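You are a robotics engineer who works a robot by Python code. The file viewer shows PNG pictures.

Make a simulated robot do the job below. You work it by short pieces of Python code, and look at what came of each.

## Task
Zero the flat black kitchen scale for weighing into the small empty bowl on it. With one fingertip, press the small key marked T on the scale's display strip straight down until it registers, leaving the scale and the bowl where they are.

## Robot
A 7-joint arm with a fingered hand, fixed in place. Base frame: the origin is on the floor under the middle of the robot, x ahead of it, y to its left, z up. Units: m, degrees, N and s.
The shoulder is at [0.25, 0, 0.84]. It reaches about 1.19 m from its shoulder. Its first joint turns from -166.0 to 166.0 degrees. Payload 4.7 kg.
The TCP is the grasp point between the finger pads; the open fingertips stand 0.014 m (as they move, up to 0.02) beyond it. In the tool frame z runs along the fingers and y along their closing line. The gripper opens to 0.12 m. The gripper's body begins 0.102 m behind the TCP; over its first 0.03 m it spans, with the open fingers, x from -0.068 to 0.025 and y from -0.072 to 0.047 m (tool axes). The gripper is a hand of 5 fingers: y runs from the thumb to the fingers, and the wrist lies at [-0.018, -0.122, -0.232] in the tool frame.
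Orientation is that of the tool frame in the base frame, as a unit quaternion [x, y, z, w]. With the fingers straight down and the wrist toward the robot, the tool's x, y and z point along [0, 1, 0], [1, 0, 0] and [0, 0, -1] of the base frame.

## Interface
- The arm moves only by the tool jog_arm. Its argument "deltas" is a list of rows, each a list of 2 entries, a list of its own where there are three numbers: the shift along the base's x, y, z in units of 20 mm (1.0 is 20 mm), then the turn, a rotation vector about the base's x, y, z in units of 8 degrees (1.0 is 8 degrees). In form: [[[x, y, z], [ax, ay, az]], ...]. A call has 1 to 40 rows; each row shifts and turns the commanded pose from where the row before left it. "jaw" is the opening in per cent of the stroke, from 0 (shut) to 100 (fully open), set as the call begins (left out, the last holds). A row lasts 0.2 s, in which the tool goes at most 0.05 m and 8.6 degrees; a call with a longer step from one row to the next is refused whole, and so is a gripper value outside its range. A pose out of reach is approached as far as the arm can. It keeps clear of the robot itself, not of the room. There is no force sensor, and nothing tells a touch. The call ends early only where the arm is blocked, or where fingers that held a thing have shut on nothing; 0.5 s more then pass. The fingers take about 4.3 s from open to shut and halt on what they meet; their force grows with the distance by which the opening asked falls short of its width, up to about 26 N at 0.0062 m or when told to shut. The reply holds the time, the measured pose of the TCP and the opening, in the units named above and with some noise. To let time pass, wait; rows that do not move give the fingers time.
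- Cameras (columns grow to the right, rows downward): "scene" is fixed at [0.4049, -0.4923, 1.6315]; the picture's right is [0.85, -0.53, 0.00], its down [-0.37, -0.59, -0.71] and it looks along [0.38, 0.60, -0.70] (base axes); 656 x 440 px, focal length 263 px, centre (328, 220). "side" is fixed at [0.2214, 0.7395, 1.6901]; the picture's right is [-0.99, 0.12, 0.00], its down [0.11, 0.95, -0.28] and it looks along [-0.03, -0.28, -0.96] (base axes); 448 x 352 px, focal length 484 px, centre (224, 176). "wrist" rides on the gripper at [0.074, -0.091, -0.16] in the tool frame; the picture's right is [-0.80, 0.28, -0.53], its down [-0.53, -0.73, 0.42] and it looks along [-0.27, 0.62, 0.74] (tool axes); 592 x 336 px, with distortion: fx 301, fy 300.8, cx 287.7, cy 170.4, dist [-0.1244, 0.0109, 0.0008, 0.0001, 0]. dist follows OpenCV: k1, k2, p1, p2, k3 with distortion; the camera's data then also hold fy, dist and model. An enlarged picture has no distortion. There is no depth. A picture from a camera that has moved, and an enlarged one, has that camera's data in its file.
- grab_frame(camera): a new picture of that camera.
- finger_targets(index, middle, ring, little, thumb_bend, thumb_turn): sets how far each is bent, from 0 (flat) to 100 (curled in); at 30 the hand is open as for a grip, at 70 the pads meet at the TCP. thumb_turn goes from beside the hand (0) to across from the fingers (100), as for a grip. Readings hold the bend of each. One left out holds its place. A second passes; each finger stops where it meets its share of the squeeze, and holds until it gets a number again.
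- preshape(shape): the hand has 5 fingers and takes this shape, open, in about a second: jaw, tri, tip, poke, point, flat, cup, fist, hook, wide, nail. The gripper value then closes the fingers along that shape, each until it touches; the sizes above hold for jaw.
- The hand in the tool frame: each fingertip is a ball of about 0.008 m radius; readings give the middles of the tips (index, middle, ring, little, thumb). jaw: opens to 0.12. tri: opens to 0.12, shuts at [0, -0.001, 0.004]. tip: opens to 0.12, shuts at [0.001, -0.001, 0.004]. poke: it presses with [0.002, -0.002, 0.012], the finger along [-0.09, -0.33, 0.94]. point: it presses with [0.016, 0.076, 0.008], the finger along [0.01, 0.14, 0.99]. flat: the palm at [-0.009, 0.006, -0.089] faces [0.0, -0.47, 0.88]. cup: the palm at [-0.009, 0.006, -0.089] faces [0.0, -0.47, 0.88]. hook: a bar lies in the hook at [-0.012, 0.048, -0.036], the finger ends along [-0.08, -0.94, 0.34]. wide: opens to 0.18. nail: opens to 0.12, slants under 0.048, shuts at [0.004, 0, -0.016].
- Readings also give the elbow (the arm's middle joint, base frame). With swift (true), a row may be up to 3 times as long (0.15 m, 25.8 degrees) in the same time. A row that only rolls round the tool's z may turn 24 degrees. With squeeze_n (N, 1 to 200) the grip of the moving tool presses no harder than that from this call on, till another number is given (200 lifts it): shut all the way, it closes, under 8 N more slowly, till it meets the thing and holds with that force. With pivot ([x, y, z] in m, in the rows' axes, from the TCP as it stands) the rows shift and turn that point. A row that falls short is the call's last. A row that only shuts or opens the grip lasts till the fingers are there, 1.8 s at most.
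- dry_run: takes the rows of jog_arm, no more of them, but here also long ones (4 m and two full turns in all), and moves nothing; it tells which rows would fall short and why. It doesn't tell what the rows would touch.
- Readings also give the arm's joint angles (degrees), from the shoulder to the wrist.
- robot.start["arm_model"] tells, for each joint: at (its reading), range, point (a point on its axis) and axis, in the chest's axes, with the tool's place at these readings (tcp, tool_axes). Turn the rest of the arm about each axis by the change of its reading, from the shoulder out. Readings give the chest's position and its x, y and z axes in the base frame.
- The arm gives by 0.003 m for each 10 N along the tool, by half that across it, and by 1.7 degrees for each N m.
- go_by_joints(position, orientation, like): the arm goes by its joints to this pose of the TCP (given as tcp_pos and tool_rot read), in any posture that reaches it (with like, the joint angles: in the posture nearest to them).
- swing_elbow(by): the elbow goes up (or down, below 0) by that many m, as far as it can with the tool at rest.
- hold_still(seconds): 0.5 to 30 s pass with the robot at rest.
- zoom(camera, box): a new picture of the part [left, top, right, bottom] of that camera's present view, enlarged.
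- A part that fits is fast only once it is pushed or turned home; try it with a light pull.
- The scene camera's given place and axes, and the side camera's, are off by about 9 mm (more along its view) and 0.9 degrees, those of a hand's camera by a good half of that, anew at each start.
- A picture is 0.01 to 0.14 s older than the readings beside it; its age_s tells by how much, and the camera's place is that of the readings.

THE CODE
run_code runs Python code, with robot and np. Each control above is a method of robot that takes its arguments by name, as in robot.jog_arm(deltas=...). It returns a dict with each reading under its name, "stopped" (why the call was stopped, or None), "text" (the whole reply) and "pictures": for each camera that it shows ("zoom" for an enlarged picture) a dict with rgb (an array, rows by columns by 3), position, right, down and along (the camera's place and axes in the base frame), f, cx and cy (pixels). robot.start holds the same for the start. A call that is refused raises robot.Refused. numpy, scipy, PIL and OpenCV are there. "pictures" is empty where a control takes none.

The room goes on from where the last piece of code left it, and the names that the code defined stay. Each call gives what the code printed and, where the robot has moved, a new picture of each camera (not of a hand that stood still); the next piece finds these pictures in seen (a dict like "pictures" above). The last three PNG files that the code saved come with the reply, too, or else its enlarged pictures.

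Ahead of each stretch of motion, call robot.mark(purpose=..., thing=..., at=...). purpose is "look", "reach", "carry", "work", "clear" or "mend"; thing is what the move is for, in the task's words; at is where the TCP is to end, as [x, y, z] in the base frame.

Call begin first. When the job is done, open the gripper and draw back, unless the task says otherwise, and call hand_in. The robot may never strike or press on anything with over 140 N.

Request:
begin()

```text
The code runs in /workdir/runs/start0.
clock: 0.0
tcp_pos: [0.1857, 0.5764, 1.0971]
tool_rot: [0.707, 0.707, 0.0, 0.0]
width: 0.1195
shape: jaw
bend: [30.0, 30.0, 30.0, 30.0, 30.0, 97.0]
fingertips: [[0.0068, 0.0675, 0.0042], [-0.0136, 0.0674, 0.0053], [-0.0324, 0.0688, 0.0], [-0.051, 0.0668, -0.0226], [0.0003, -0.0689, 0.0033]]
joint angles: [-108.5, 14.0, -1.1, 79.4, -35.3, 99.1, 106.3]
elbow: [0.2016, 0.1461, 1.3068]
chest position: [0.2493, 0.0007, 0.8394]
chest axes: [[1.0, 0.0004, -0.0001], [-0.0004, 1.0, -0.0001], [0.0001, 0.0001, 1.0]]
at 0 s; pictures: scene, wrist, side
```

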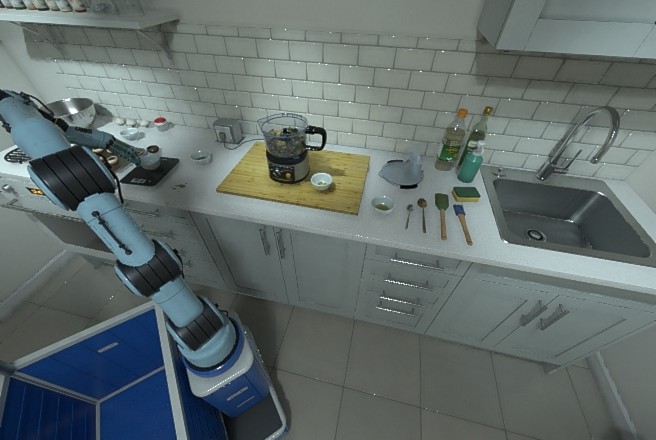

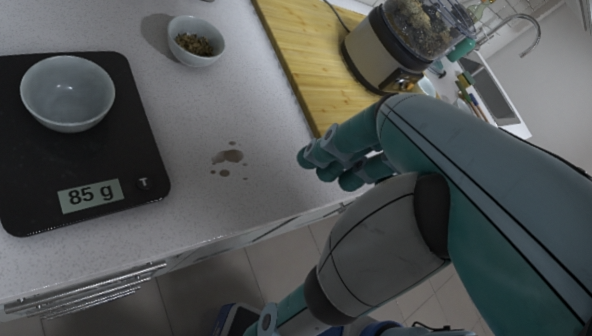

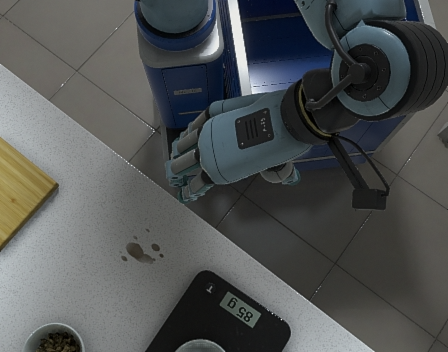

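```python
from PIL import Image
S=robot.start
print(S.keys())
for k,p in S['pictures'].items():
    print(k,{a:b for a,b in p.items() if a!='rgb'})
print(S['arm_model'])
zs=robot.zoom(camera='side',box=[180,255,280,335])
zw=robot.zoom(camera='wrist',box=[95,150,195,220])
zc=robot.zoom(camera='scene',box=[105,135,205,205])
for z in (zs,zw,zc):
    print(z['text']); p=z['pictures']['zoom']; print(p['rgb'].shape,{a:b for a,b in p.items() if a!='rgb'})
```

```text
dict_keys(['stopped', 'text', 'clock', 'tcp_pos', 'tool_rot', 'width', 'shape', 'bend', 'fingertips', 'joint angles', 'elbow', 'chest position', 'chest axes', 'pictures', 'arm_model'])
scene {'position': array([ 0.4049, -0.4923,  1.6315]), 'right': array([ 0.8474, -0.531 ,  0.    ]), 'down': array([-0.3723, -0.5941, -0.7131]), 'along': array([ 0.3786,  0.6043, -0.7011]), 'f': 262.9, 'cx': 328.0, 'cy': 220.0, 'age_s': 0.112}
wrist {'position': array([0.0927, 0.6509, 1.258 ]), 'right': array([ 0.2789, -0.8035,  0.5259]), 'down': array([-0.733 , -0.5319, -0.4241]), 'along': array([ 0.6205, -0.2672, -0.7374]), 'f': 301.0, 'cx': 287.7, 'cy': 170.4, 'fy': 300.8, 'dist': array([-1.244e-01,  1.090e-02,  8.000e-04,  1.000e-04,  0.000e+00]), 'model': 'radial', 'age_s': 0.032}
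side {'position': array([0.2214, 0.7395, 1.6901]), 'right': array([-0.9929,  0.1186,  0.    ]), 'down': array([ 0.1137,  0.9519, -0.2845]), 'along': array([-0.0337, -0.2825, -0.9587]), 'f': 483.6, 'cx': 224.0, 'cy': 176.0, 'age_s': 0.084}
{'at': [-108.49, 14.0, -1.13, 79.43, -35.31, 99.11, 106.3], 'range': [[-164.0, 164.0], [-84.0, 118.0], [-26.0, 95.0], [2.0, 147.0], [-164.0, 164.0], [-115.0, 115.0], [-172.0, 172.0]], 'point': [[0.0, -0.0001, -0.1599], [-0.0001, -0.0001, 0.0001], [-0.0188, 0.0558, 0.2367], [-0.0492, 0.1466, 0.4649], [-0.0936, 0.2793, 0.5018], [-0.1867, 0.5579, 0.49], [-0.1446, 0.558, 0.4341]], 'axis': [[0.0001, 0.0001, -1.0], [-0.9484, -0.3172, -0.0001], [-0.9484, -0.3172, -0.0001], [-0.9484, -0.3172, -0.0001], [-0.3169, 0.9476, -0.0401], [-0.7665, -0.2808, -0.5777], [0.6018, 0.0005, -0.7987]], 'slides': [False, False, False, False, False, False, False], 'tcp': [-0.0643, 0.5759, 0.2577], 'tool_axes': [[-0.0004, 1.0, 0.0003], [1.0, 0.0004, 0.0], [0.0, 0.0003, -1.0]]}
4.40 times; it has an f, cx and cy of its own
(352, 448, 3) {'position': array([0.2214, 0.7395, 1.6901]), 'right': array([-0.9929,  0.1186,  0.    ]), 'down': array([ 0.1137,  0.9519, -0.2845]), 'along': array([-0.0337, -0.2825, -0.9587]), 'f': 2127.6, 'cx': 197.6, 'cy': -347.6, 'age_s': 0.084}
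4.51 times; it has an f, cx and cy of its own
(335, 592, 3) {'position': array([0.0927, 0.6509, 1.258 ]), 'right': array([ 0.2789, -0.8035,  0.5259]), 'down': array([-0.733 , -0.5319, -0.4241]), 'along': array([ 0.6205, -0.2672, -0.7374]), 'f': 1356.2, 'cx': 968.3, 'cy': 97.7, 'age_s': 0.032}
6.29 times; it has an f, cx and cy of its own
(440, 656, 3) {'position': array([ 0.4049, -0.4923,  1.6315]), 'right': array([ 0.8474, -0.531 ,  0.    ]), 'down': array([-0.3723, -0.5941, -0.7131]), 'along': array([ 0.3786,  0.6043, -0.7011]), 'f': 1652.7, 'cx': 1415.4, 'cy': 534.3, 'age_s': 0.112}
at 0 s; pictures: 002_zoom.png, 003_zoom.png, 004_zoom.png
```

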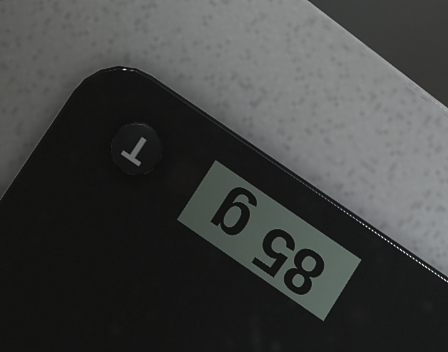

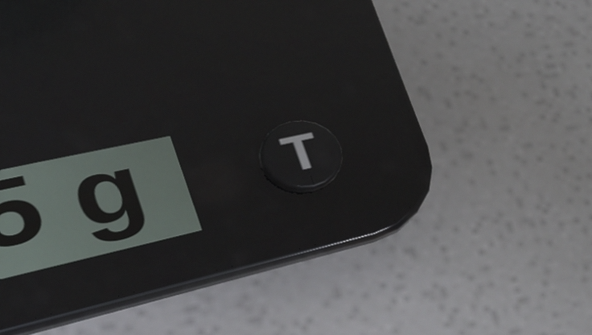

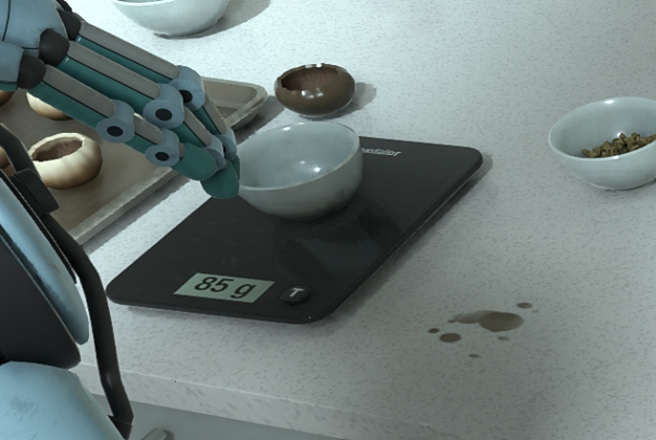

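```python
def ray(p,u,v):
    x=(u-p['cx'])/p['f']; y=(v-p['cy'])/p.get('fy',p['f'])
    if 'dist' in p:
        import cv2
        K=np.array([[p['f'],0,p['cx']],[0,p['fy'],p['cy']],[0,0,1]])
        x,y=cv2.undistortPoints(np.array([[[u,v]]],float),K,np.array(p['dist']))[0,0]
    d=p['along']+x*p['right']+y*p['down']
    return np.array(p['position']),d/np.linalg.norm(d)
def tri(rs):
    A=np.zeros((3,3));b=np.zeros(3)
    for o,d in rs:
        M=np.eye(3)-np.outer(d,d);A+=M;b+=M@o
    X=np.linalg.solve(A,b)
    return X,[round(float(np.linalg.norm(np.cross(X-o,d))),4) for o,d in rs]
def onz(r,z):
    o,d=r; return o+d*(z-o[2])/d[2]
Ps,Pw,Pc=[z['pictures']['zoom'] for z in (zs,zw,zc)]
feat={'key':[(135.5,149),(301,154),(296,294)],
 'disp_tr':[(178,219),(170,136),(274,282)],
 'disp_br':[(216,160),(201,230),(253,303)]}
for k,(a,b,c) in feat.items():
    rs=[ray(Ps,*a),ray(Pw,*b),ray(Pc,*c)]
    print(k,tri(rs),'\n  s+w',tri(rs[:2]),'\n  s+c',tri([rs[0],rs[2]]),'\n  w+c',tri(rs[1:]))
    for z in (0.91,0.92,0.93,0.94): print('   ',z,[onz(r,z).round(4) for r in rs])
```

```text
key (array([0.23775165, 0.69010779, 0.95294125]), [0.0036, 0.0106, 0.0094]) 
  s+w (array([0.23892772, 0.68874655, 0.92751966]), [0.0035, 0.0035]) 
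  s+c (array([0.24114121, 0.69441352, 0.95613106]), [0.0042, 0.0042]) 
  w+c (array([0.23784991, 0.68635151, 0.95521316]), [0.0096, 0.0096])
    0.91 [array([0.238, 0.691, 0.91 ]), array([0.2481, 0.6873, 0.91  ]), array([0.2343, 0.7762, 0.91  ])]
    0.92 [array([0.2378, 0.6916, 0.92  ]), array([0.2437, 0.6863, 0.92  ]), array([0.2367, 0.7586, 0.92  ])]
    0.93 [array([0.2376, 0.6922, 0.93  ]), array([0.2392, 0.6852, 0.93  ]), array([0.2391, 0.741 , 0.93  ])]
    0.94 [array([0.2374, 0.6928, 0.94  ]), array([0.2347, 0.6842, 0.94  ]), array([0.2414, 0.7234, 0.94  ])]
disp_tr (array([0.22657098, 0.71404034, 0.95254564]), [0.0041, 0.0107, 0.0093]) 
  s+w (array([0.22734769, 0.71394513, 0.92640956]), [0.0038, 0.0038]) 
  s+c (array([0.22970513, 0.71873554, 0.95562882]), [0.0043, 0.0043]) 
  w+c (array([0.22683175, 0.70942195, 0.9554108 ]), [0.0095, 0.0095])
    0.91 [array([0.2257, 0.7168, 0.91  ]), array([0.2359, 0.7136, 0.91  ]), array([0.2224, 0.8011, 0.91  ])]
    0.92 [array([0.2257, 0.7171, 0.92  ]), array([0.2317, 0.7118, 0.92  ]), array([0.2249, 0.7832, 0.92  ])]
    0.93 [array([0.2256, 0.7174, 0.93  ]), array([0.2276, 0.71  , 0.93  ]), array([0.2275, 0.7653, 0.93  ])]
    0.94 [array([0.2256, 0.7177, 0.94  ]), array([0.2235, 0.7082, 0.94  ]), array([0.23  , 0.7474, 0.94  ])]
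disp_br (array([0.21153992, 0.69667138, 0.95240143]), [0.0039, 0.0101, 0.0089]) 
  s+w (array([0.21163823, 0.6958357 , 0.9264405 ]), [0.0036, 0.0036]) 
  s+c (array([0.21469919, 0.70115748, 0.95483515]), [0.0042, 0.0042]) 
  w+c (array([0.21191875, 0.69253791, 0.95496573]), [0.0091, 0.0091])
    0.91 [array([0.2099, 0.6982, 0.91  ]), array([0.2192, 0.6947, 0.91  ]), array([0.2066, 0.7807, 0.91  ])]
    0.92 [array([0.21  , 0.6987, 0.92  ]), array([0.2156, 0.6935, 0.92  ]), array([0.2093, 0.7631, 0.92  ])]
    0.93 [array([0.2102, 0.6992, 0.93  ]), array([0.2119, 0.6922, 0.93  ]), array([0.2121, 0.7454, 0.93  ])]
    0.94 [array([0.2103, 0.6998, 0.94  ]), array([0.2083, 0.6909, 0.94  ]), array([0.2148, 0.7278, 0.94  ])]
at 0 s; pictures: none, as the robot has not moved
```

```python
z1=robot.zoom(camera='side',box=[30,160,190,286])
z2=robot.zoom(camera='wrist',box=[190,105,340,190])
z3=robot.zoom(camera='scene',box=[140,145,245,215])
Qs,Qw,Qc=[z['pictures']['zoom'] for z in (z1,z2,z3)]
```

```text
at 0 s; pictures: 005_zoom.png, 006_zoom.png, 007_zoom.png
```

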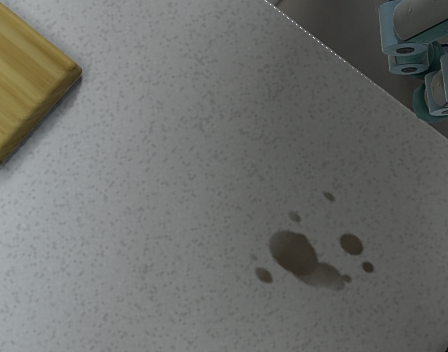

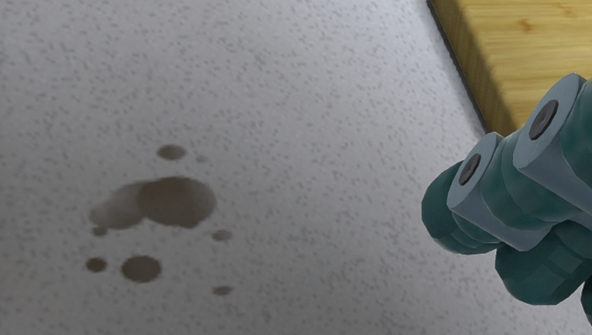

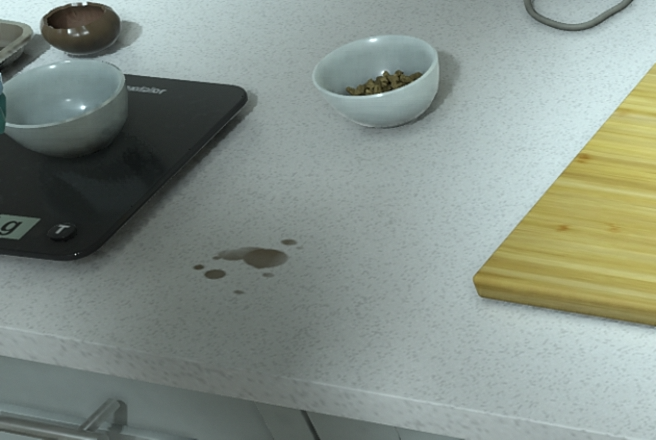

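```python
from scipy.optimize import least_squares
from scipy.spatial.transform import Rotation as Ro
obs=[]
for k,(a,b,c) in feat.items():
    obs+= [(k,'s',Ps,a),(k,'w',Pw,b),(k,'c',Pc,c)]
st={'s1':[(351,244),(141,268.5),(214.5,274)],'s2':[(368,267),(96,265),(198.5,267)],'s3':[(264,275),(171,152),(289,242)],'s4':[(329,196.5),(222,290.5),(239,292)],'s5':[(295,217),(221.5,235),(268,275)]}
for k,(a,b,c) in st.items():
    obs+= [(k,'s',Qs,a),(k,'w',Qw,b),(k,'c',Qc,c)]
obs+=[('board','s',Qs,(80,69)),('board','c',Qc,(475,279))]
obs+=[('disp_tl','s',Ps,(324,320)),('disp_tl','c',Pc,(196,273)),('disp_bl','s',Ps,(362,260)),('disp_bl','c',Pc,(174,293))]
W0=S['pictures']['wrist']
obs+=[('disp_tl','w',W0,(57.5,192)),('disp_bl','w',W0,(63,214))]
def proj(p,X,e=np.zeros(6)):
    R=np.array([p['right'],p['down'],p['along']])
    c=Ro.from_rotvec(e[3:]).apply(R@(X-p['position'])-e[:3])
    return c[:2]/c[2]
def norm(p,uv):
    o,d=ray(p,*uv); return proj(p,o+d)
def BA(obs,extra=None):
    names=sorted({o[0] for o in obs})
    X0=np.array([tri([ray(o[2],*o[3]) for o in obs if o[0]==n])[0] for n in names])
    N=[norm(o[2],o[3]) for o in obs]
    sg=np.array([.005,.005,.008,.009,.009,.009]); sig=np.r_[sg,sg*.55,sg]
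    ci={'s':0,'w':1,'c':2}
    def f(x):
        E=x[:18].reshape(3,6);X=dict(zip(names,x[18:].reshape(-1,3)))
        r=[x[:18]/sig]
        for o,n in zip(obs,N):
            r.append((proj(o[2],X[o[0]],E[ci[o[1]]])-n)*o[2]['f']/1.2)
        zz=np.array([X[k][2] for k in st]); r.append((zz-zz.mean())/0.0003)
        zz=np.array([X[k][2] for k in names if k.startswith('disp')]); r.append((zz-zz.mean())/0.0003)
        if extra: r.append(extra(E,X))
        return np.concatenate(r)
    s=least_squares(f,np.r_[np.zeros(18),X0.ravel()],x_scale=0.01)
    sd=np.sqrt(np.diag(np.linalg.inv(s.jac.T@s.jac)))
    print('cost',s.cost); print(s.x[:18].reshape(3,6).round(4))
    for n,x,d in zip(names,s.x[18:].reshape(-1,3),sd[18:].reshape(-1,3)): print(n,x.round(4),d.round(4))
    return s.x[:18].reshape(3,6),dict(zip(names,s.x[18:].reshape(-1,3)))
E,X=BA(obs)
# bowl rim
for uv in [(20,88),(68,56),(115,92),(68,125)]:
    print('rim',onz(ray(W0,*uv),X['key'][2]+0.04).round(3))
d=(X['key']+[0,0,0.075])-np.array(S['tcp_pos'])
print(d)
print(robot.dry_run(deltas=[[(d/0.02).tolist(),[0,0,0]],[[0,0,-3.6],[0,0,0]]])['text'])
```

```text
cost 7.177137557417096
[[ 0.0001 -0.0001  0.0045 -0.006   0.0019 -0.0032]
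 [ 0.0003 -0.0013 -0.0029 -0.0015  0.0002  0.0006]
 [ 0.0002  0.004   0.0019  0.0126 -0.0011  0.007 ]]
board [0.4655 0.492  0.9293] [0.0037 0.0035 0.0043]
disp_bl [0.1665 0.7325 0.9332] [0.0033 0.0034 0.0053]
disp_br [0.2114 0.6936 0.9331] [0.0033 0.0032 0.0053]
disp_tl [0.1818 0.7502 0.9332] [0.0033 0.0034 0.0053]
disp_tr [0.2269 0.7114 0.9332] [0.0033 0.0033 0.0053]
key [0.2383 0.6866 0.934 ] [0.0033 0.0032 0.0051]
s1 [0.3173 0.6108 0.9155] [0.0034 0.0032 0.0047]
s2 [0.309  0.6248 0.9155] [0.0034 0.0032 0.0047]
s3 [0.3681 0.6222 0.9155] [0.0036 0.0032 0.0047]
s4 [0.3277 0.5817 0.9155] [0.0034 0.0032 0.0047]
s5 [0.3483 0.5911 0.9155] [0.0035 0.0032 0.0047]
rim [0.234 0.83  0.974]
rim [0.296 0.826 0.974]
rim [0.29  0.762 0.974]
rim [0.229 0.77  0.974]
[ 0.05264899  0.11022096 -0.08805504]
every row is in reach
fingertips at the last pose, as now bent (base frame): [[0.306, 0.693, 0.933], [0.306, 0.673, 0.932], [0.307, 0.653, 0.937], [0.305, 0.635, 0.959], [0.169, 0.686, 0.934]]
at 0 s; pictures: scene, wrist, side
```

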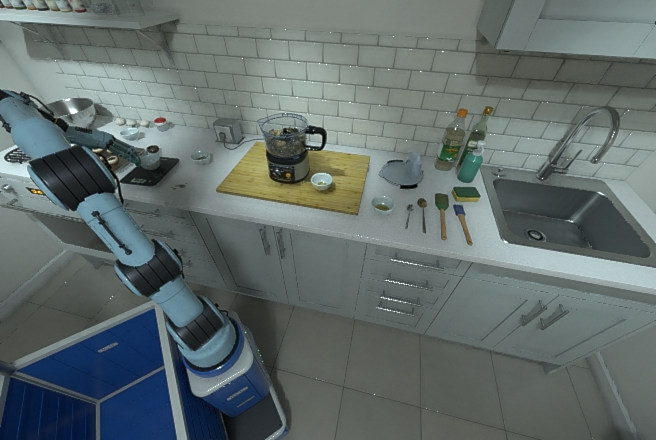

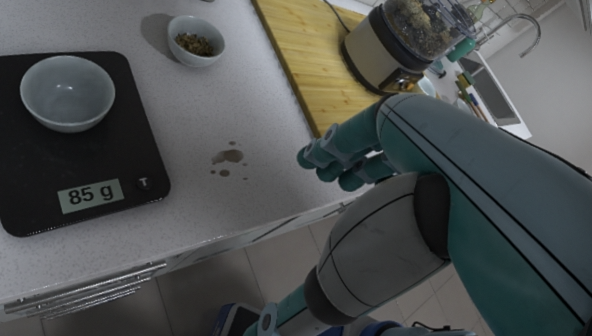

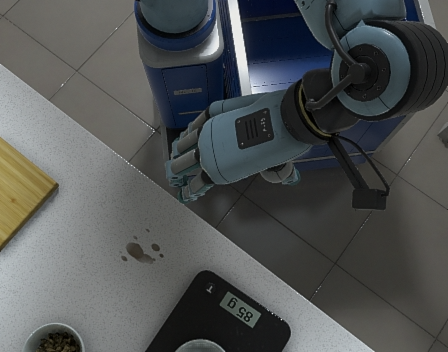

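```python
key=X['key'].copy()
robot.mark(purpose='reach',thing='T key of the kitchen scale',at=(key+[0,-0.002,0.047]).round(4).tolist())
r=robot.preshape(shape='poke'); print(r['text'])
Rt=Ro.from_quat([0.70711,0.70711,0,0])
tips=np.array(r['fingertips']); i=int(np.argmax(tips[:,2])); print(i,tips[i])
off=Rt.apply(tips[i])+[0,0,-0.008]
goal=key+[0,0,0.035]-off
def rows(d,n):
    t=np.linspace(0,1,n+1); s=np.diff(3*t**2-2*t**3)
    return [[(np.array(d)*k/0.02).tolist(),[0,0,0]] for k in s]
r1=robot.jog_arm(deltas=rows(goal-np.array(r['tcp_pos']),9)); print(goal); print(r1['text'])
```

```text
clock: 1.6
tcp_pos: [0.1858, 0.5763, 1.0972]
tool_rot: [0.707, 0.707, 0.0, 0.0]
width: 0.0
shape: poke
bend: [67.0, 92.0, 93.0, 93.0, 100.0, 96.0]
fingertips: [[0.0019, 0.0067, 0.0063], [-0.0106, -0.0038, -0.0537], [-0.0301, -0.0076, -0.0615], [-0.0444, -0.0104, -0.0678], [0.0112, 0.0014, -0.0468]]
joint angles: [-108.5, 14.0, -1.1, 79.4, -35.3, 99.2, 106.3]
elbow: [0.2016, 0.1461, 1.3068]
chest position: [0.2492, 0.0006, 0.8394]
chest axes: [[1.0, 0.0, -0.0001], [0.0, 1.0, -0.0002], [0.0001, 0.0002, 1.0]]
0 [0.0019 0.0067 0.0063]
[0.23164899 0.68472096 0.98334496]
clock: 3.9
tcp_pos: [0.2305, 0.6842, 0.9837]
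tool_rot: [0.706, 0.708, -0.001, 0.001]
width: 0.0
shape: poke
bend: [71.0, 93.0, 95.0, 96.0, 100.0, 100.0]
fingertips: [[0.0027, 0.0011, 0.0047], [-0.0111, -0.0032, -0.0554], [-0.0296, -0.0093, -0.0649], [-0.0434, -0.0096, -0.0736], [0.0077, -0.0029, -0.0487]]
joint angles: [-102.0, 24.5, 2.5, 74.4, -36.0, 88.0, 106.3]
elbow: [0.1989, 0.2459, 1.2616]
joints allow a turn about the tool's z of: [40.0, -220.0]
chest position: [0.2493, 0.0007, 0.8394]
chest axes: [[1.0, 0.0, -0.0001], [0.0, 1.0, -0.0002], [0.0001, 0.0002, 1.0]]
at 4 s; pictures: scene, wrist, side
```

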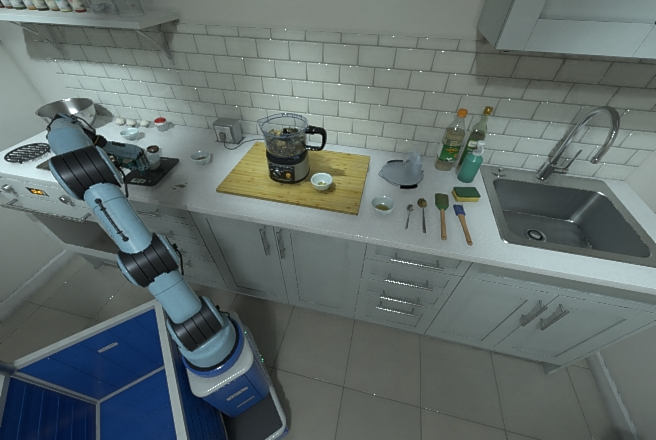

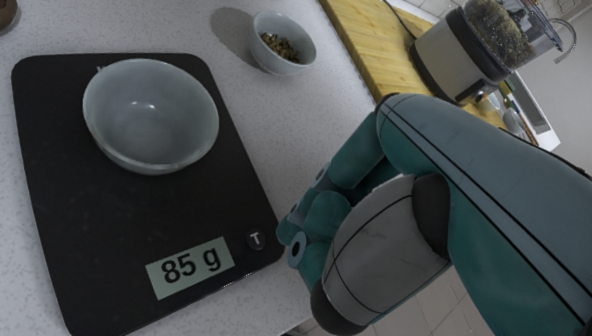

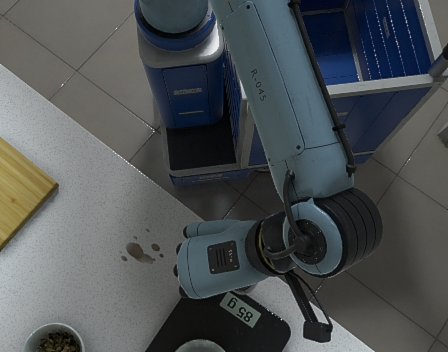

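```python
W1=seen['wrist']
y1=robot.zoom(camera='wrist',box=[205,205,325,275]); Rw=y1['pictures']['zoom']
y2=robot.zoom(camera='scene',box=[105,135,205,205]); Rc=y2['pictures']['zoom']
y3=robot.zoom(camera='wrist',box=[130,222,280,307]); Rw2=y3['pictures']['zoom']
tip=np.array(r1['tcp_pos'])+Ro.from_quat(r1['tool_rot']).apply(r1['fingertips'][0])
def pix(p,X,e=np.zeros(6)): return proj(p,X,e)*p['f']+[p['cx'],p['cy']]
print(tip)
print('wrist tip',pix(Rw,tip,E[1]),'key',pix(Rw,key,E[1]),Rw['f'],'r',0.008/np.linalg.norm(tip-Rw['position'])*Rw['f'])
print('scene tip',pix(Rc,tip,E[2]),'key',pix(Rc,key,E[2]))
for k in ('disp_tl','disp_tr','disp_br','disp_bl'): print(k,pix(Rw2,X[k],E[1]))
print({a:b for a,b in Rw.items() if a!='rgb'})
```

```text
[0.23159238 0.68688979 0.97899238]
wrist tip [388.8963898 134.910804 ] key [265.38592584 171.59411655] 1388.6 r 55.08241581251105
scene tip [252.95884512 242.67728456] key [296.31411087 294.22696414]
disp_tl [ 85.63544913 186.32521712]
disp_tr [383.81905887  64.74210961]
disp_br [426.93331183 171.97545805]
disp_bl [129.92602009 318.249329  ]
{'position': array([0.1397, 0.7599, 1.143 ]), 'right': array([ 0.2809, -0.8025,  0.5264]), 'down': array([-0.7325, -0.5337, -0.4226]), 'along': array([ 0.6201, -0.2669, -0.7378]), 'f': 1388.6, 'cx': 404.1, 'cy': -160.4, 'age_s': 0.043}
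at 4 s; pictures: 013_zoom.png, 014_zoom.png, 015_zoom.png
```

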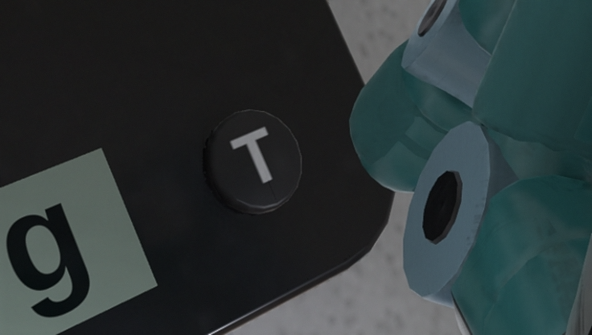

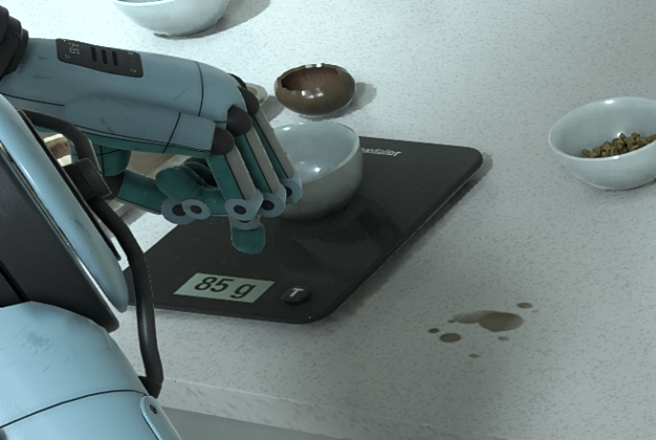

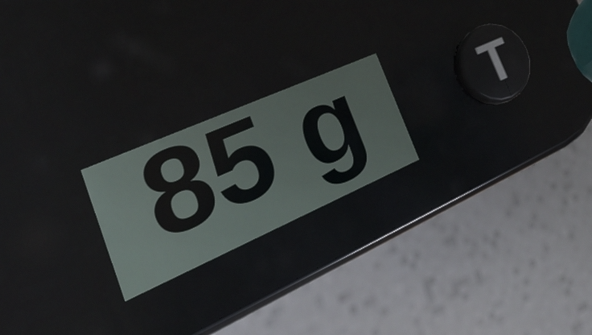

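```python
obs2=[o for o in obs if o[2] is not W0]+[('key','w',Rw,(254.5,158)),('disp_tr','w',Rw,(102,148)),('disp_br','w',Rw,(157.5,285.5)),
 ('disp_tl','w',Rw2,(80.5,170)),('disp_tr','w',Rw2,(375.5,53.5)),('disp_br','w',Rw2,(419.5,158.5)),('disp_bl','w',Rw2,(125,301.5))]
def extra(E,X):
    return np.r_[(pix(Rw,tip,E[1])-[408,130])/5,(pix(Rc,tip,E[2])-[248,239])/2.5]
E1,X1=BA(obs2)
E2,X2=BA(obs2,extra)
print(extra(E2,X2), pix(Rw,tip,E1[1]),pix(Rc,tip,E1[2]))
print(tri([ray(Pw,301,154),ray(Rw,254.5,158)]))
```

```text
cost 10.99703167377484
[[-0.0009  0.0008  0.     -0.0046  0.0027 -0.01  ]
 [-0.0005 -0.0006 -0.0033 -0.0051 -0.0005 -0.0068]
 [ 0.0026  0.0044 -0.0003  0.0131 -0.0041  0.0078]]
board [0.4696 0.491  0.9267] [0.0032 0.0032 0.0035]
disp_bl [0.1691 0.7355 0.9281] [0.003  0.0027 0.0035]
disp_br [0.2145 0.696  0.9281] [0.003  0.0027 0.0034]
disp_tl [0.1849 0.7535 0.9281] [0.003  0.0027 0.0035]
disp_tr [0.2303 0.714  0.9282] [0.003  0.0027 0.0034]
key [0.2417 0.6888 0.9291] [0.003  0.0027 0.0034]
s1 [0.321  0.6116 0.9116] [0.003  0.0029 0.0034]
s2 [0.3126 0.6258 0.9116] [0.003  0.0029 0.0034]
s3 [0.3724 0.6228 0.9117] [0.0031 0.0029 0.0034]
s4 [0.3313 0.5821 0.9116] [0.0031 0.0029 0.0034]
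s5 [0.3522 0.5915 0.9117] [0.0031 0.0029 0.0034]
cost 11.466357619891264
[[-0.0002  0.0013 -0.0001 -0.0037  0.0015 -0.0095]
 [-0.0022 -0.0001 -0.0043 -0.0049 -0.0003 -0.0069]
 [ 0.0018  0.0047 -0.0001  0.0132 -0.0035  0.0075]]
board [0.4682 0.4923 0.926 ] [0.0015 0.0017 0.0019]
disp_bl [0.1676 0.7368 0.9277] [0.0009 0.0009 0.0013]
disp_br [0.213  0.6973 0.9276] [0.0009 0.0008 0.0013]
disp_tl [0.1834 0.7548 0.9277] [0.0009 0.0009 0.0013]
disp_tr [0.2288 0.7153 0.9277] [0.0009 0.0008 0.0013]
key [0.2402 0.6901 0.9286] [0.0009 0.0008 0.0013]
s1 [0.3195 0.6129 0.9111] [0.001  0.001  0.0014]
s2 [0.3112 0.6271 0.911 ] [0.001  0.001  0.0014]
s3 [0.371  0.6241 0.9111] [0.0011 0.0011 0.0014]
s4 [0.3299 0.5834 0.911 ] [0.0011 0.0011 0.0014]
s5 [0.3507 0.5928 0.9111] [0.0011 0.0011 0.0014]
[-0.15665856 -0.1522666  -0.38369689  0.37023437] [395.48207024 134.75457841] [244.65505822 240.20873831]
(array([0.24225481, 0.68582749, 0.92478752]), [0.0007, 0.0007])
at 4 s; pictures: none, as the robot has not moved
```

```python
key=X2['key'].copy()
d=key+[0,0,0.017]-tip
robot.mark(purpose='reach',thing='T key of the kitchen scale',at=(np.array(r1['tcp_pos'])+d).round(4).tolist())
rw=[[[d[0]*a/0.02,d[1]*a/0.02,d[2]*b/0.02],[0,0,0]] for a,b in zip([.3,.4,.25,.05],[.17,.35,.32,.16])]
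r2=robot.jog_arm(deltas=rw); print(r2['text'])
tip2=np.array(r2['tcp_pos'])+Ro.from_quat(r2['tool_rot']).apply(r2['fingertips'][0]); print(tip2)
Tw=robot.zoom(camera='wrist',box=[215,200,335,270])['pictures']['zoom']
Tc=robot.zoom(camera='scene',box=[125,160,179,196])['pictures']['zoom']
print('wrist tip',pix(Tw,tip2,E2[1]),'key',pix(Tw,key,E2[1]))
print('scene tip',pix(Tc,tip2,E2[2]),'key',pix(Tc,key,E2[2]))
```

```text
clock: 5.2
tcp_pos: [0.2391, 0.6882, 0.9489]
tool_rot: [0.707, 0.707, 0.0, 0.0]
width: 0.0
shape: poke
bend: [71.0, 93.0, 95.0, 96.0, 100.0, 100.0]
fingertips: [[0.0027, 0.0011, 0.0047], [-0.0111, -0.0032, -0.0554], [-0.0296, -0.0093, -0.0649], [-0.0434, -0.0096, -0.0736], [0.0077, -0.0029, -0.0487]]
joint angles: [-101.2, 24.3, 4.4, 76.7, -36.4, 84.3, 108.1]
elbow: [0.1996, 0.2502, 1.2557]
joints allow a turn about the tool's z of: [50.0, -230.0]
chest position: [0.2493, 0.0007, 0.8394]
chest axes: [[1.0, 0.0, -0.0001], [0.0, 1.0, -0.0002], [0.0001, 0.0002, 1.0]]
[0.2402 0.6909 0.9442]
wrist tip [347.26912589 146.98813657] key [298.90304346 178.28771625]
scene tip [282.61715862 229.88850399] key [303.69152648 266.72973985]
at 5 s; pictures: scene, wrist, side, 017_zoom.png, 018_zoom.png
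```

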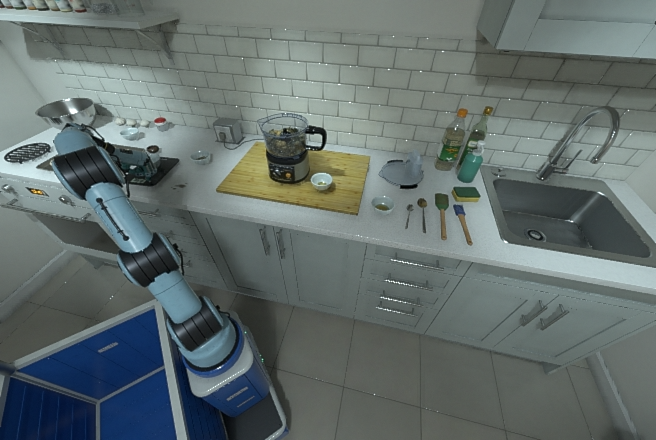

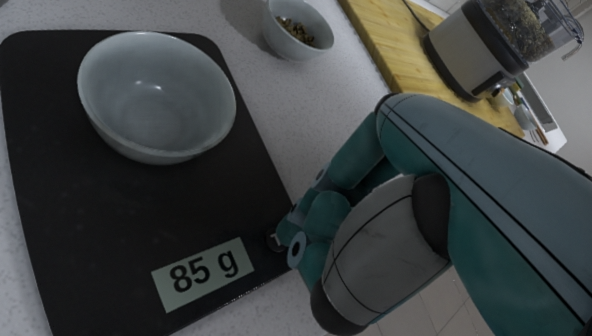

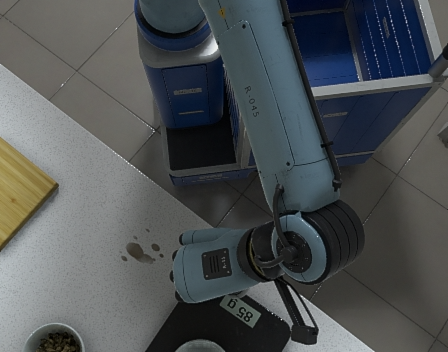

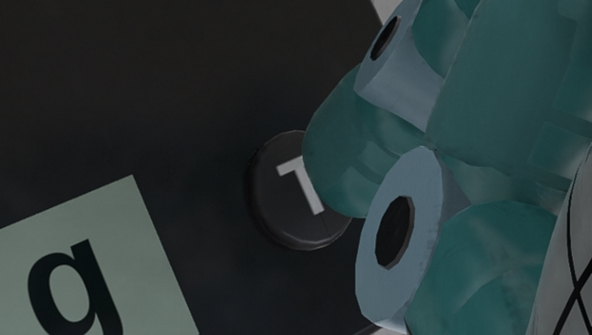

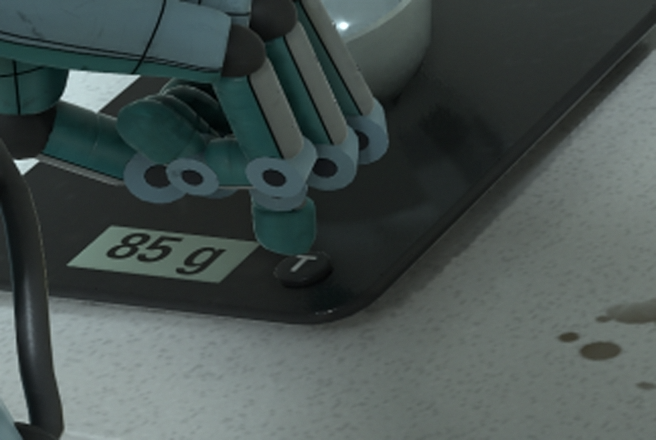

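```python
robot.mark(purpose='work',thing='T key of the kitchen scale',at=(np.array(r2['tcp_pos'])+[0,0,-0.011]).round(4).tolist())
r3=robot.jog_arm(deltas=[[[0,0,-m/20],[0,0,0]] for m in (3,3,2.2,1.6,1.2)]); print(r3['text'])
tip3=np.array(r3['tcp_pos'])+Ro.from_quat(r3['tool_rot']).apply(r3['fingertips'][0]); print(tip3)
_=robot.zoom(camera='wrist',box=[215,200,335,270])
_=robot.zoom(camera='scene',box=[125,160,179,196])
```

```text
clock: 6.3
tcp_pos: [0.2393, 0.6878, 0.9418]
tool_rot: [0.707, 0.707, 0.0, 0.0]
width: 0.0
shape: poke
bend: [71.0, 93.0, 95.0, 96.0, 100.0, 100.0]
fingertips: [[0.0028, 0.0002, 0.0049], [-0.0111, -0.0032, -0.0554], [-0.0296, -0.0093, -0.0649], [-0.0434, -0.0096, -0.0736], [0.0077, -0.0029, -0.0487]]
joint angles: [-101.2, 24.3, 4.8, 77.2, -36.5, 83.5, 108.7]
elbow: [0.2014, 0.2505, 1.2548]
joints allow a turn about the tool's z of: [50.0, -230.0]
chest position: [0.2492, 0.0006, 0.8394]
chest axes: [[1.0, -0.0001, 0.0], [0.0001, 1.0, -0.0001], [0.0, 0.0001, 1.0]]
[0.2395 0.6906 0.9369]
at 6 s; pictures: scene, wrist, side, 021_zoom.png, 022_zoom.png
```

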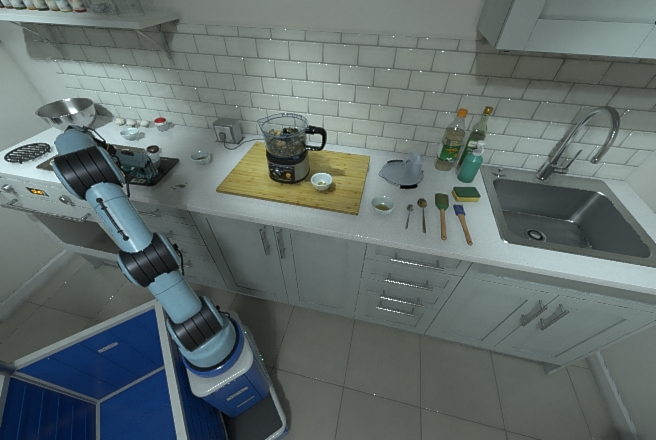

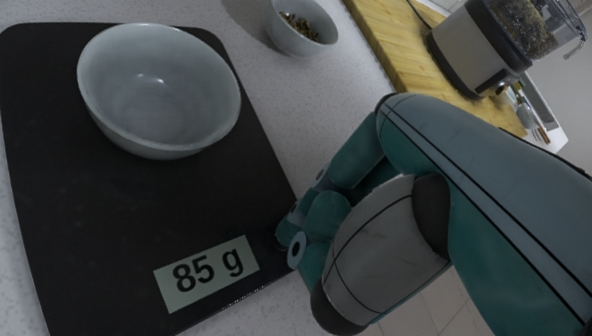

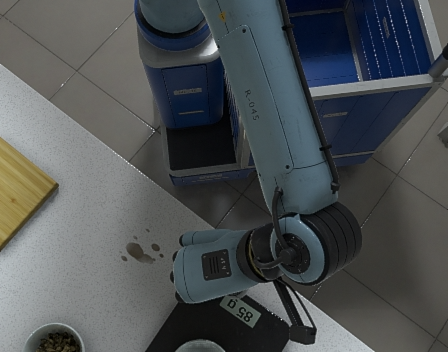

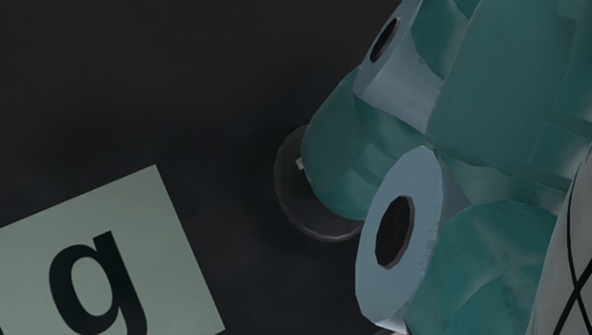

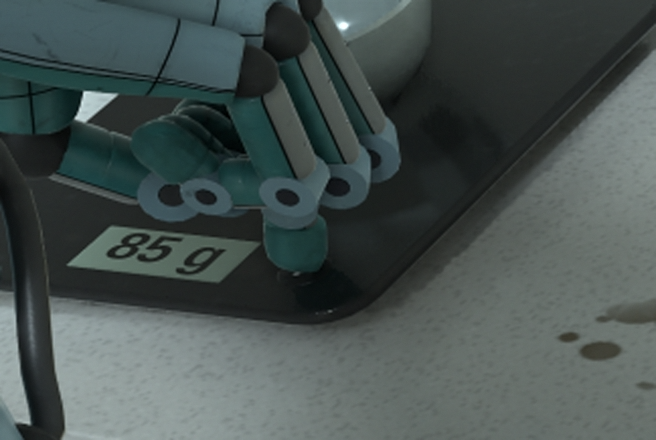

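```python
robot.mark(purpose='clear',thing='T key of the kitchen scale',at=(np.array(r2['tcp_pos'])+[0,0,0.014]).round(4).tolist())
r4=robot.jog_arm(deltas=[[[0,0,m/20],[0,0,0]] for m in (4,8,8,5)]); print(r4['text'])
_=robot.zoom(camera='wrist',box=[140,205,320,310])
_=robot.zoom(camera='scene',box=[125,160,179,196])
```

```text
clock: 7.7
tcp_pos: [0.2406, 0.6877, 0.9639]
tool_rot: [0.707, 0.707, 0.0, 0.0]
width: 0.0
shape: poke
bend: [71.0, 93.0, 95.0, 96.0, 100.0, 100.0]
fingertips: [[0.0028, 0.0002, 0.0049], [-0.0111, -0.0032, -0.0554], [-0.0296, -0.0093, -0.0649], [-0.0434, -0.0096, -0.0736], [0.0077, -0.0029, -0.0487]]
joint angles: [-101.1, 24.2, 3.9, 75.6, -36.3, 85.5, 107.0]
elbow: [0.1995, 0.2478, 1.2564]
joints allow a turn about the tool's z of: [40.0, -220.0]
chest position: [0.2493, 0.0007, 0.8394]
chest axes: [[1.0, 0.0, -0.0001], [0.0, 1.0, -0.0002], [0.0001, 0.0002, 1.0]]
at 8 s; pictures: scene, wrist, side, 025_zoom.png, 026_zoom.png
```

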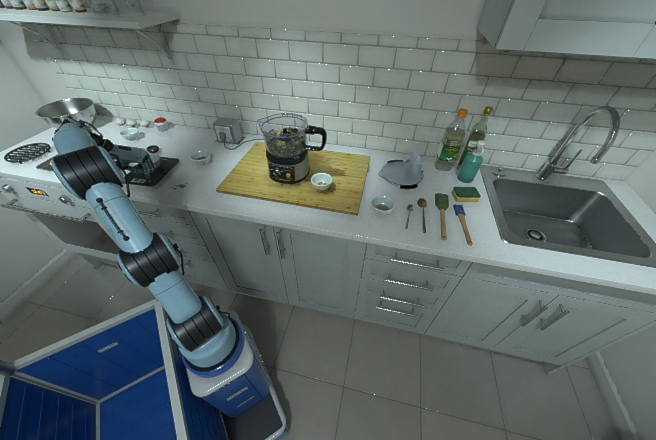

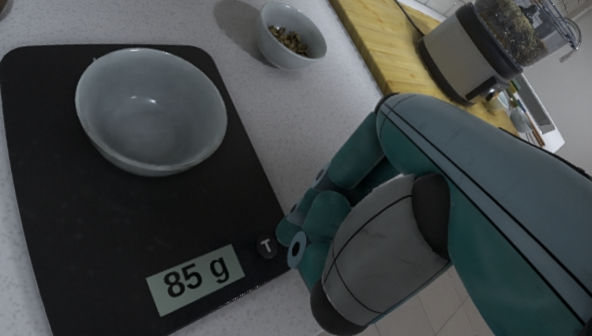

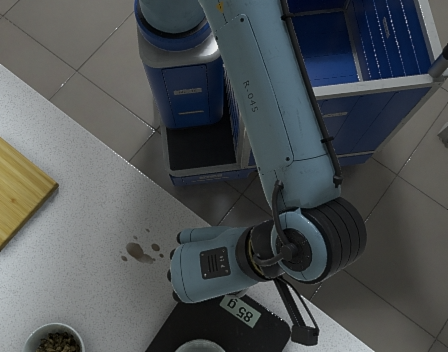

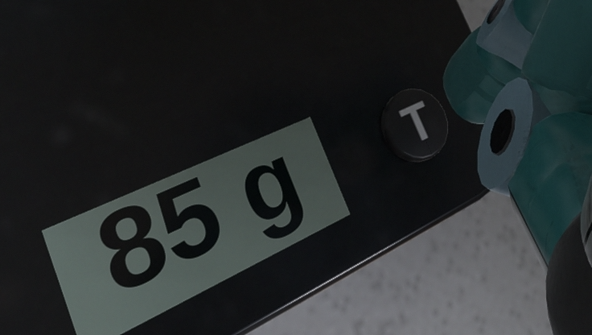

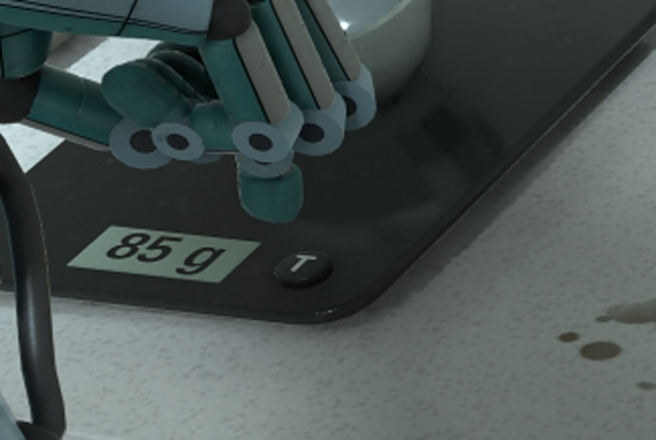

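```python
import os,glob,cv2
h=robot.hold_still(seconds=1.5)
print(sorted(glob.glob('*')))
a=np.array(Image.open('017_zoom.png').convert('RGB'));b=np.array(Image.open('021_zoom.png').convert('RGB'));c=np.array(Image.open('013_zoom.png').convert('RGB'))
def enh(im,x,y):
    q=im[y-85:y+85,x-85:x+85].astype(float)
    q=np.clip((q-12)*4.5,0,255).astype(np.uint8)
    return cv2.resize(q,None,fx=3,fy=3,interpolation=cv2.INTER_CUBIC)
Image.fromarray(np.hstack([enh(c,254,160),enh(a,305,188),enh(b,331,180)])).save('cmp.png')
```

```text
['now.json', 'pics', 'printed.txt']
Traceback (most recent call last):
  File "code11", line 5, in <module>
    a=np.array(Image.open('017_zoom.png').convert('RGB'));b=np.array(Image.open('021_zoom.png').convert('RGB'));c=np.array(Image.open('013_zoom.png').convert('RGB'))
               ~~~~~~~~~~^^^^^^^^^^^^^^^^
FileNotFoundError: [Errno 2] No such file or directory: '017_zoom.png'
at 9 s; pictures: scene, wrist, side
```

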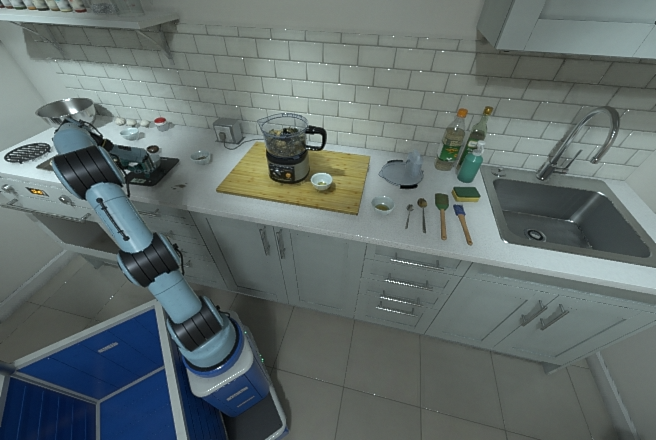

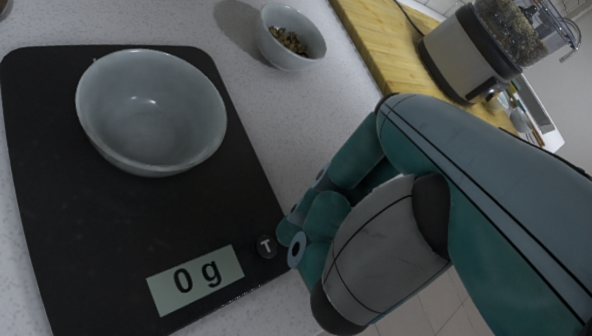

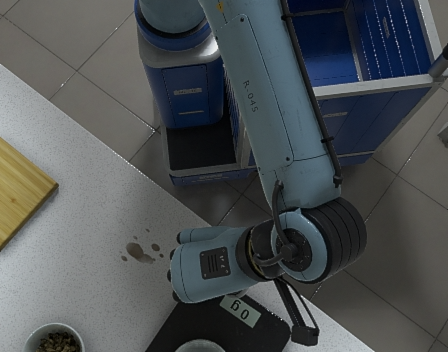

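```python
d=np.array([-0.04,-0.085,0.12])
robot.mark(purpose='clear',thing='kitchen scale',at=(np.array(r4['tcp_pos'])+d).round(4).tolist())
hx=[0,.05,.15,.25,.28,.19,.08]; hz=[.08,.18,.23,.21,.16,.10,.04]
r5=robot.jog_arm(deltas=[[[d[0]*a/.02,d[1]*a/.02,d[2]*b/.02],[0,0,0]] for a,b in zip(hx,hz)],jaw=100); print(r5['text'])
Fs=robot.zoom(camera='side',box=[180,255,280,335])
Fc=robot.zoom(camera='scene',box=[105,135,205,205])
```

```text
clock: 11.4
tcp_pos: [0.2007, 0.604, 1.0832]
tool_rot: [0.707, 0.707, 0.0, 0.0]
width: 0.0
shape: poke
bend: [71.0, 93.0, 95.0, 96.0, 100.0, 100.0]
fingertips: [[0.0028, 0.0002, 0.0049], [-0.0111, -0.0032, -0.0554], [-0.0296, -0.0093, -0.0649], [-0.0434, -0.0096, -0.0736], [0.0077, -0.0029, -0.0487]]
joint angles: [-106.4, 15.9, 0.6, 76.4, -35.6, 97.3, 104.9]
elbow: [0.1991, 0.1715, 1.2979]
joints allow a turn about the tool's z of: [30.0, -210.0]
chest position: [0.2493, 0.0006, 0.8394]
chest axes: [[1.0, 0.0, -0.0001], [0.0, 1.0, -0.0002], [0.0001, 0.0002, 1.0]]
at 11 s; pictures: scene, wrist, side, 031_zoom.png, 032_zoom.png
```

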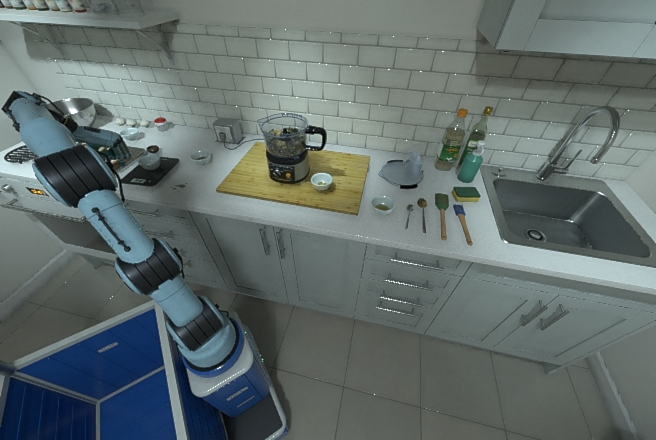

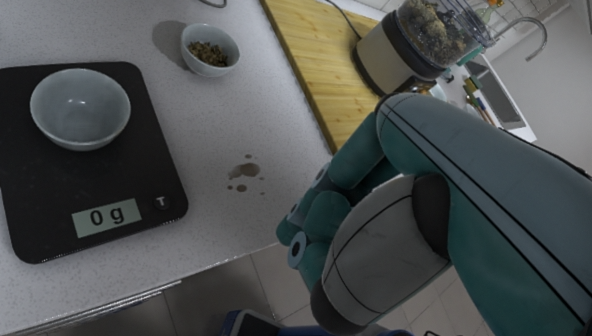

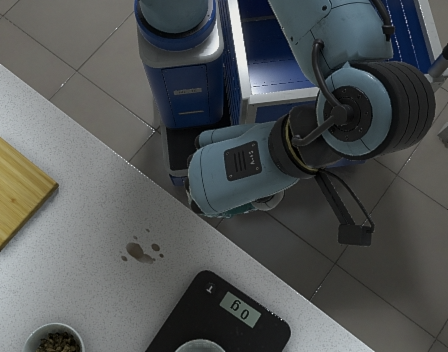

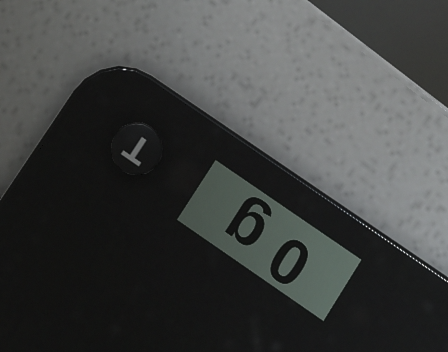

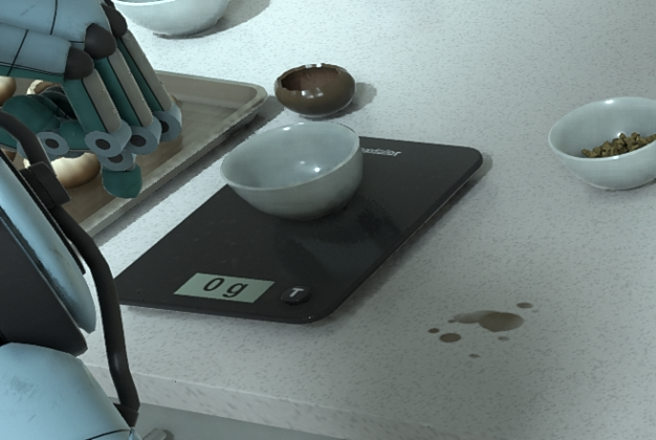

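```python
robot.mark(purpose='clear',thing='kitchen scale',at=list(r5['tcp_pos']))
r6=robot.preshape(shape='jaw'); print(r6['text'])
```

```text
clock: 12.3
tcp_pos: [0.2009, 0.6041, 1.0834]
tool_rot: [0.706, 0.708, 0.0, 0.0]
width: 0.111
shape: jaw
bend: [31.0, 35.0, 33.0, 39.0, 33.0, 98.0]
fingertips: [[0.0076, 0.0659, 0.005], [-0.0131, 0.0597, 0.0051], [-0.0329, 0.0624, 0.0027], [-0.0516, 0.0583, -0.0176], [-0.0005, -0.0656, 0.004]]
joint angles: [-106.3, 15.9, 0.6, 76.4, -35.6, 97.3, 104.8]
elbow: [0.1991, 0.1715, 1.2979]
chest position: [0.2493, 0.0006, 0.8394]
chest axes: [[1.0, 0.0, -0.0001], [0.0, 1.0, -0.0002], [0.0001, 0.0002, 1.0]]
at 12 s; pictures: scene, wrist, side
```

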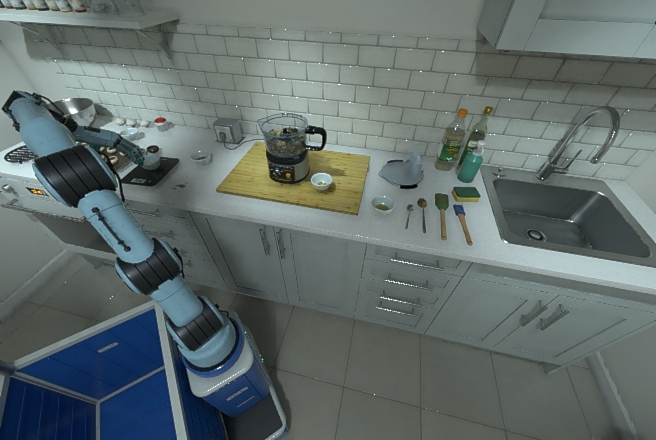

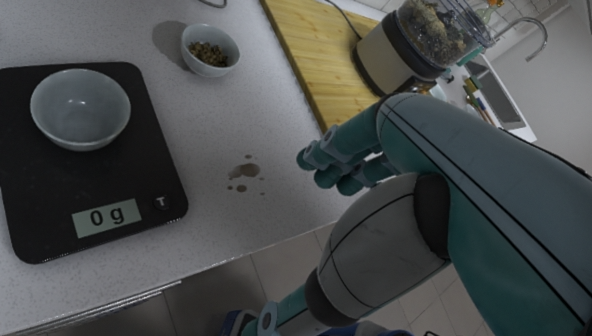

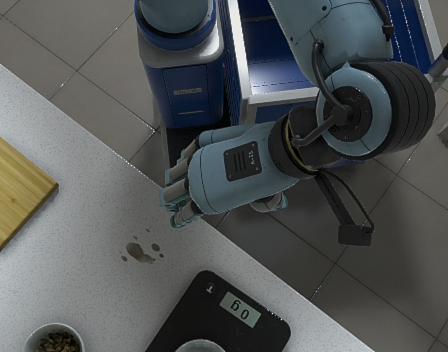

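Request:
hand_in()

```text
Handed in.
```

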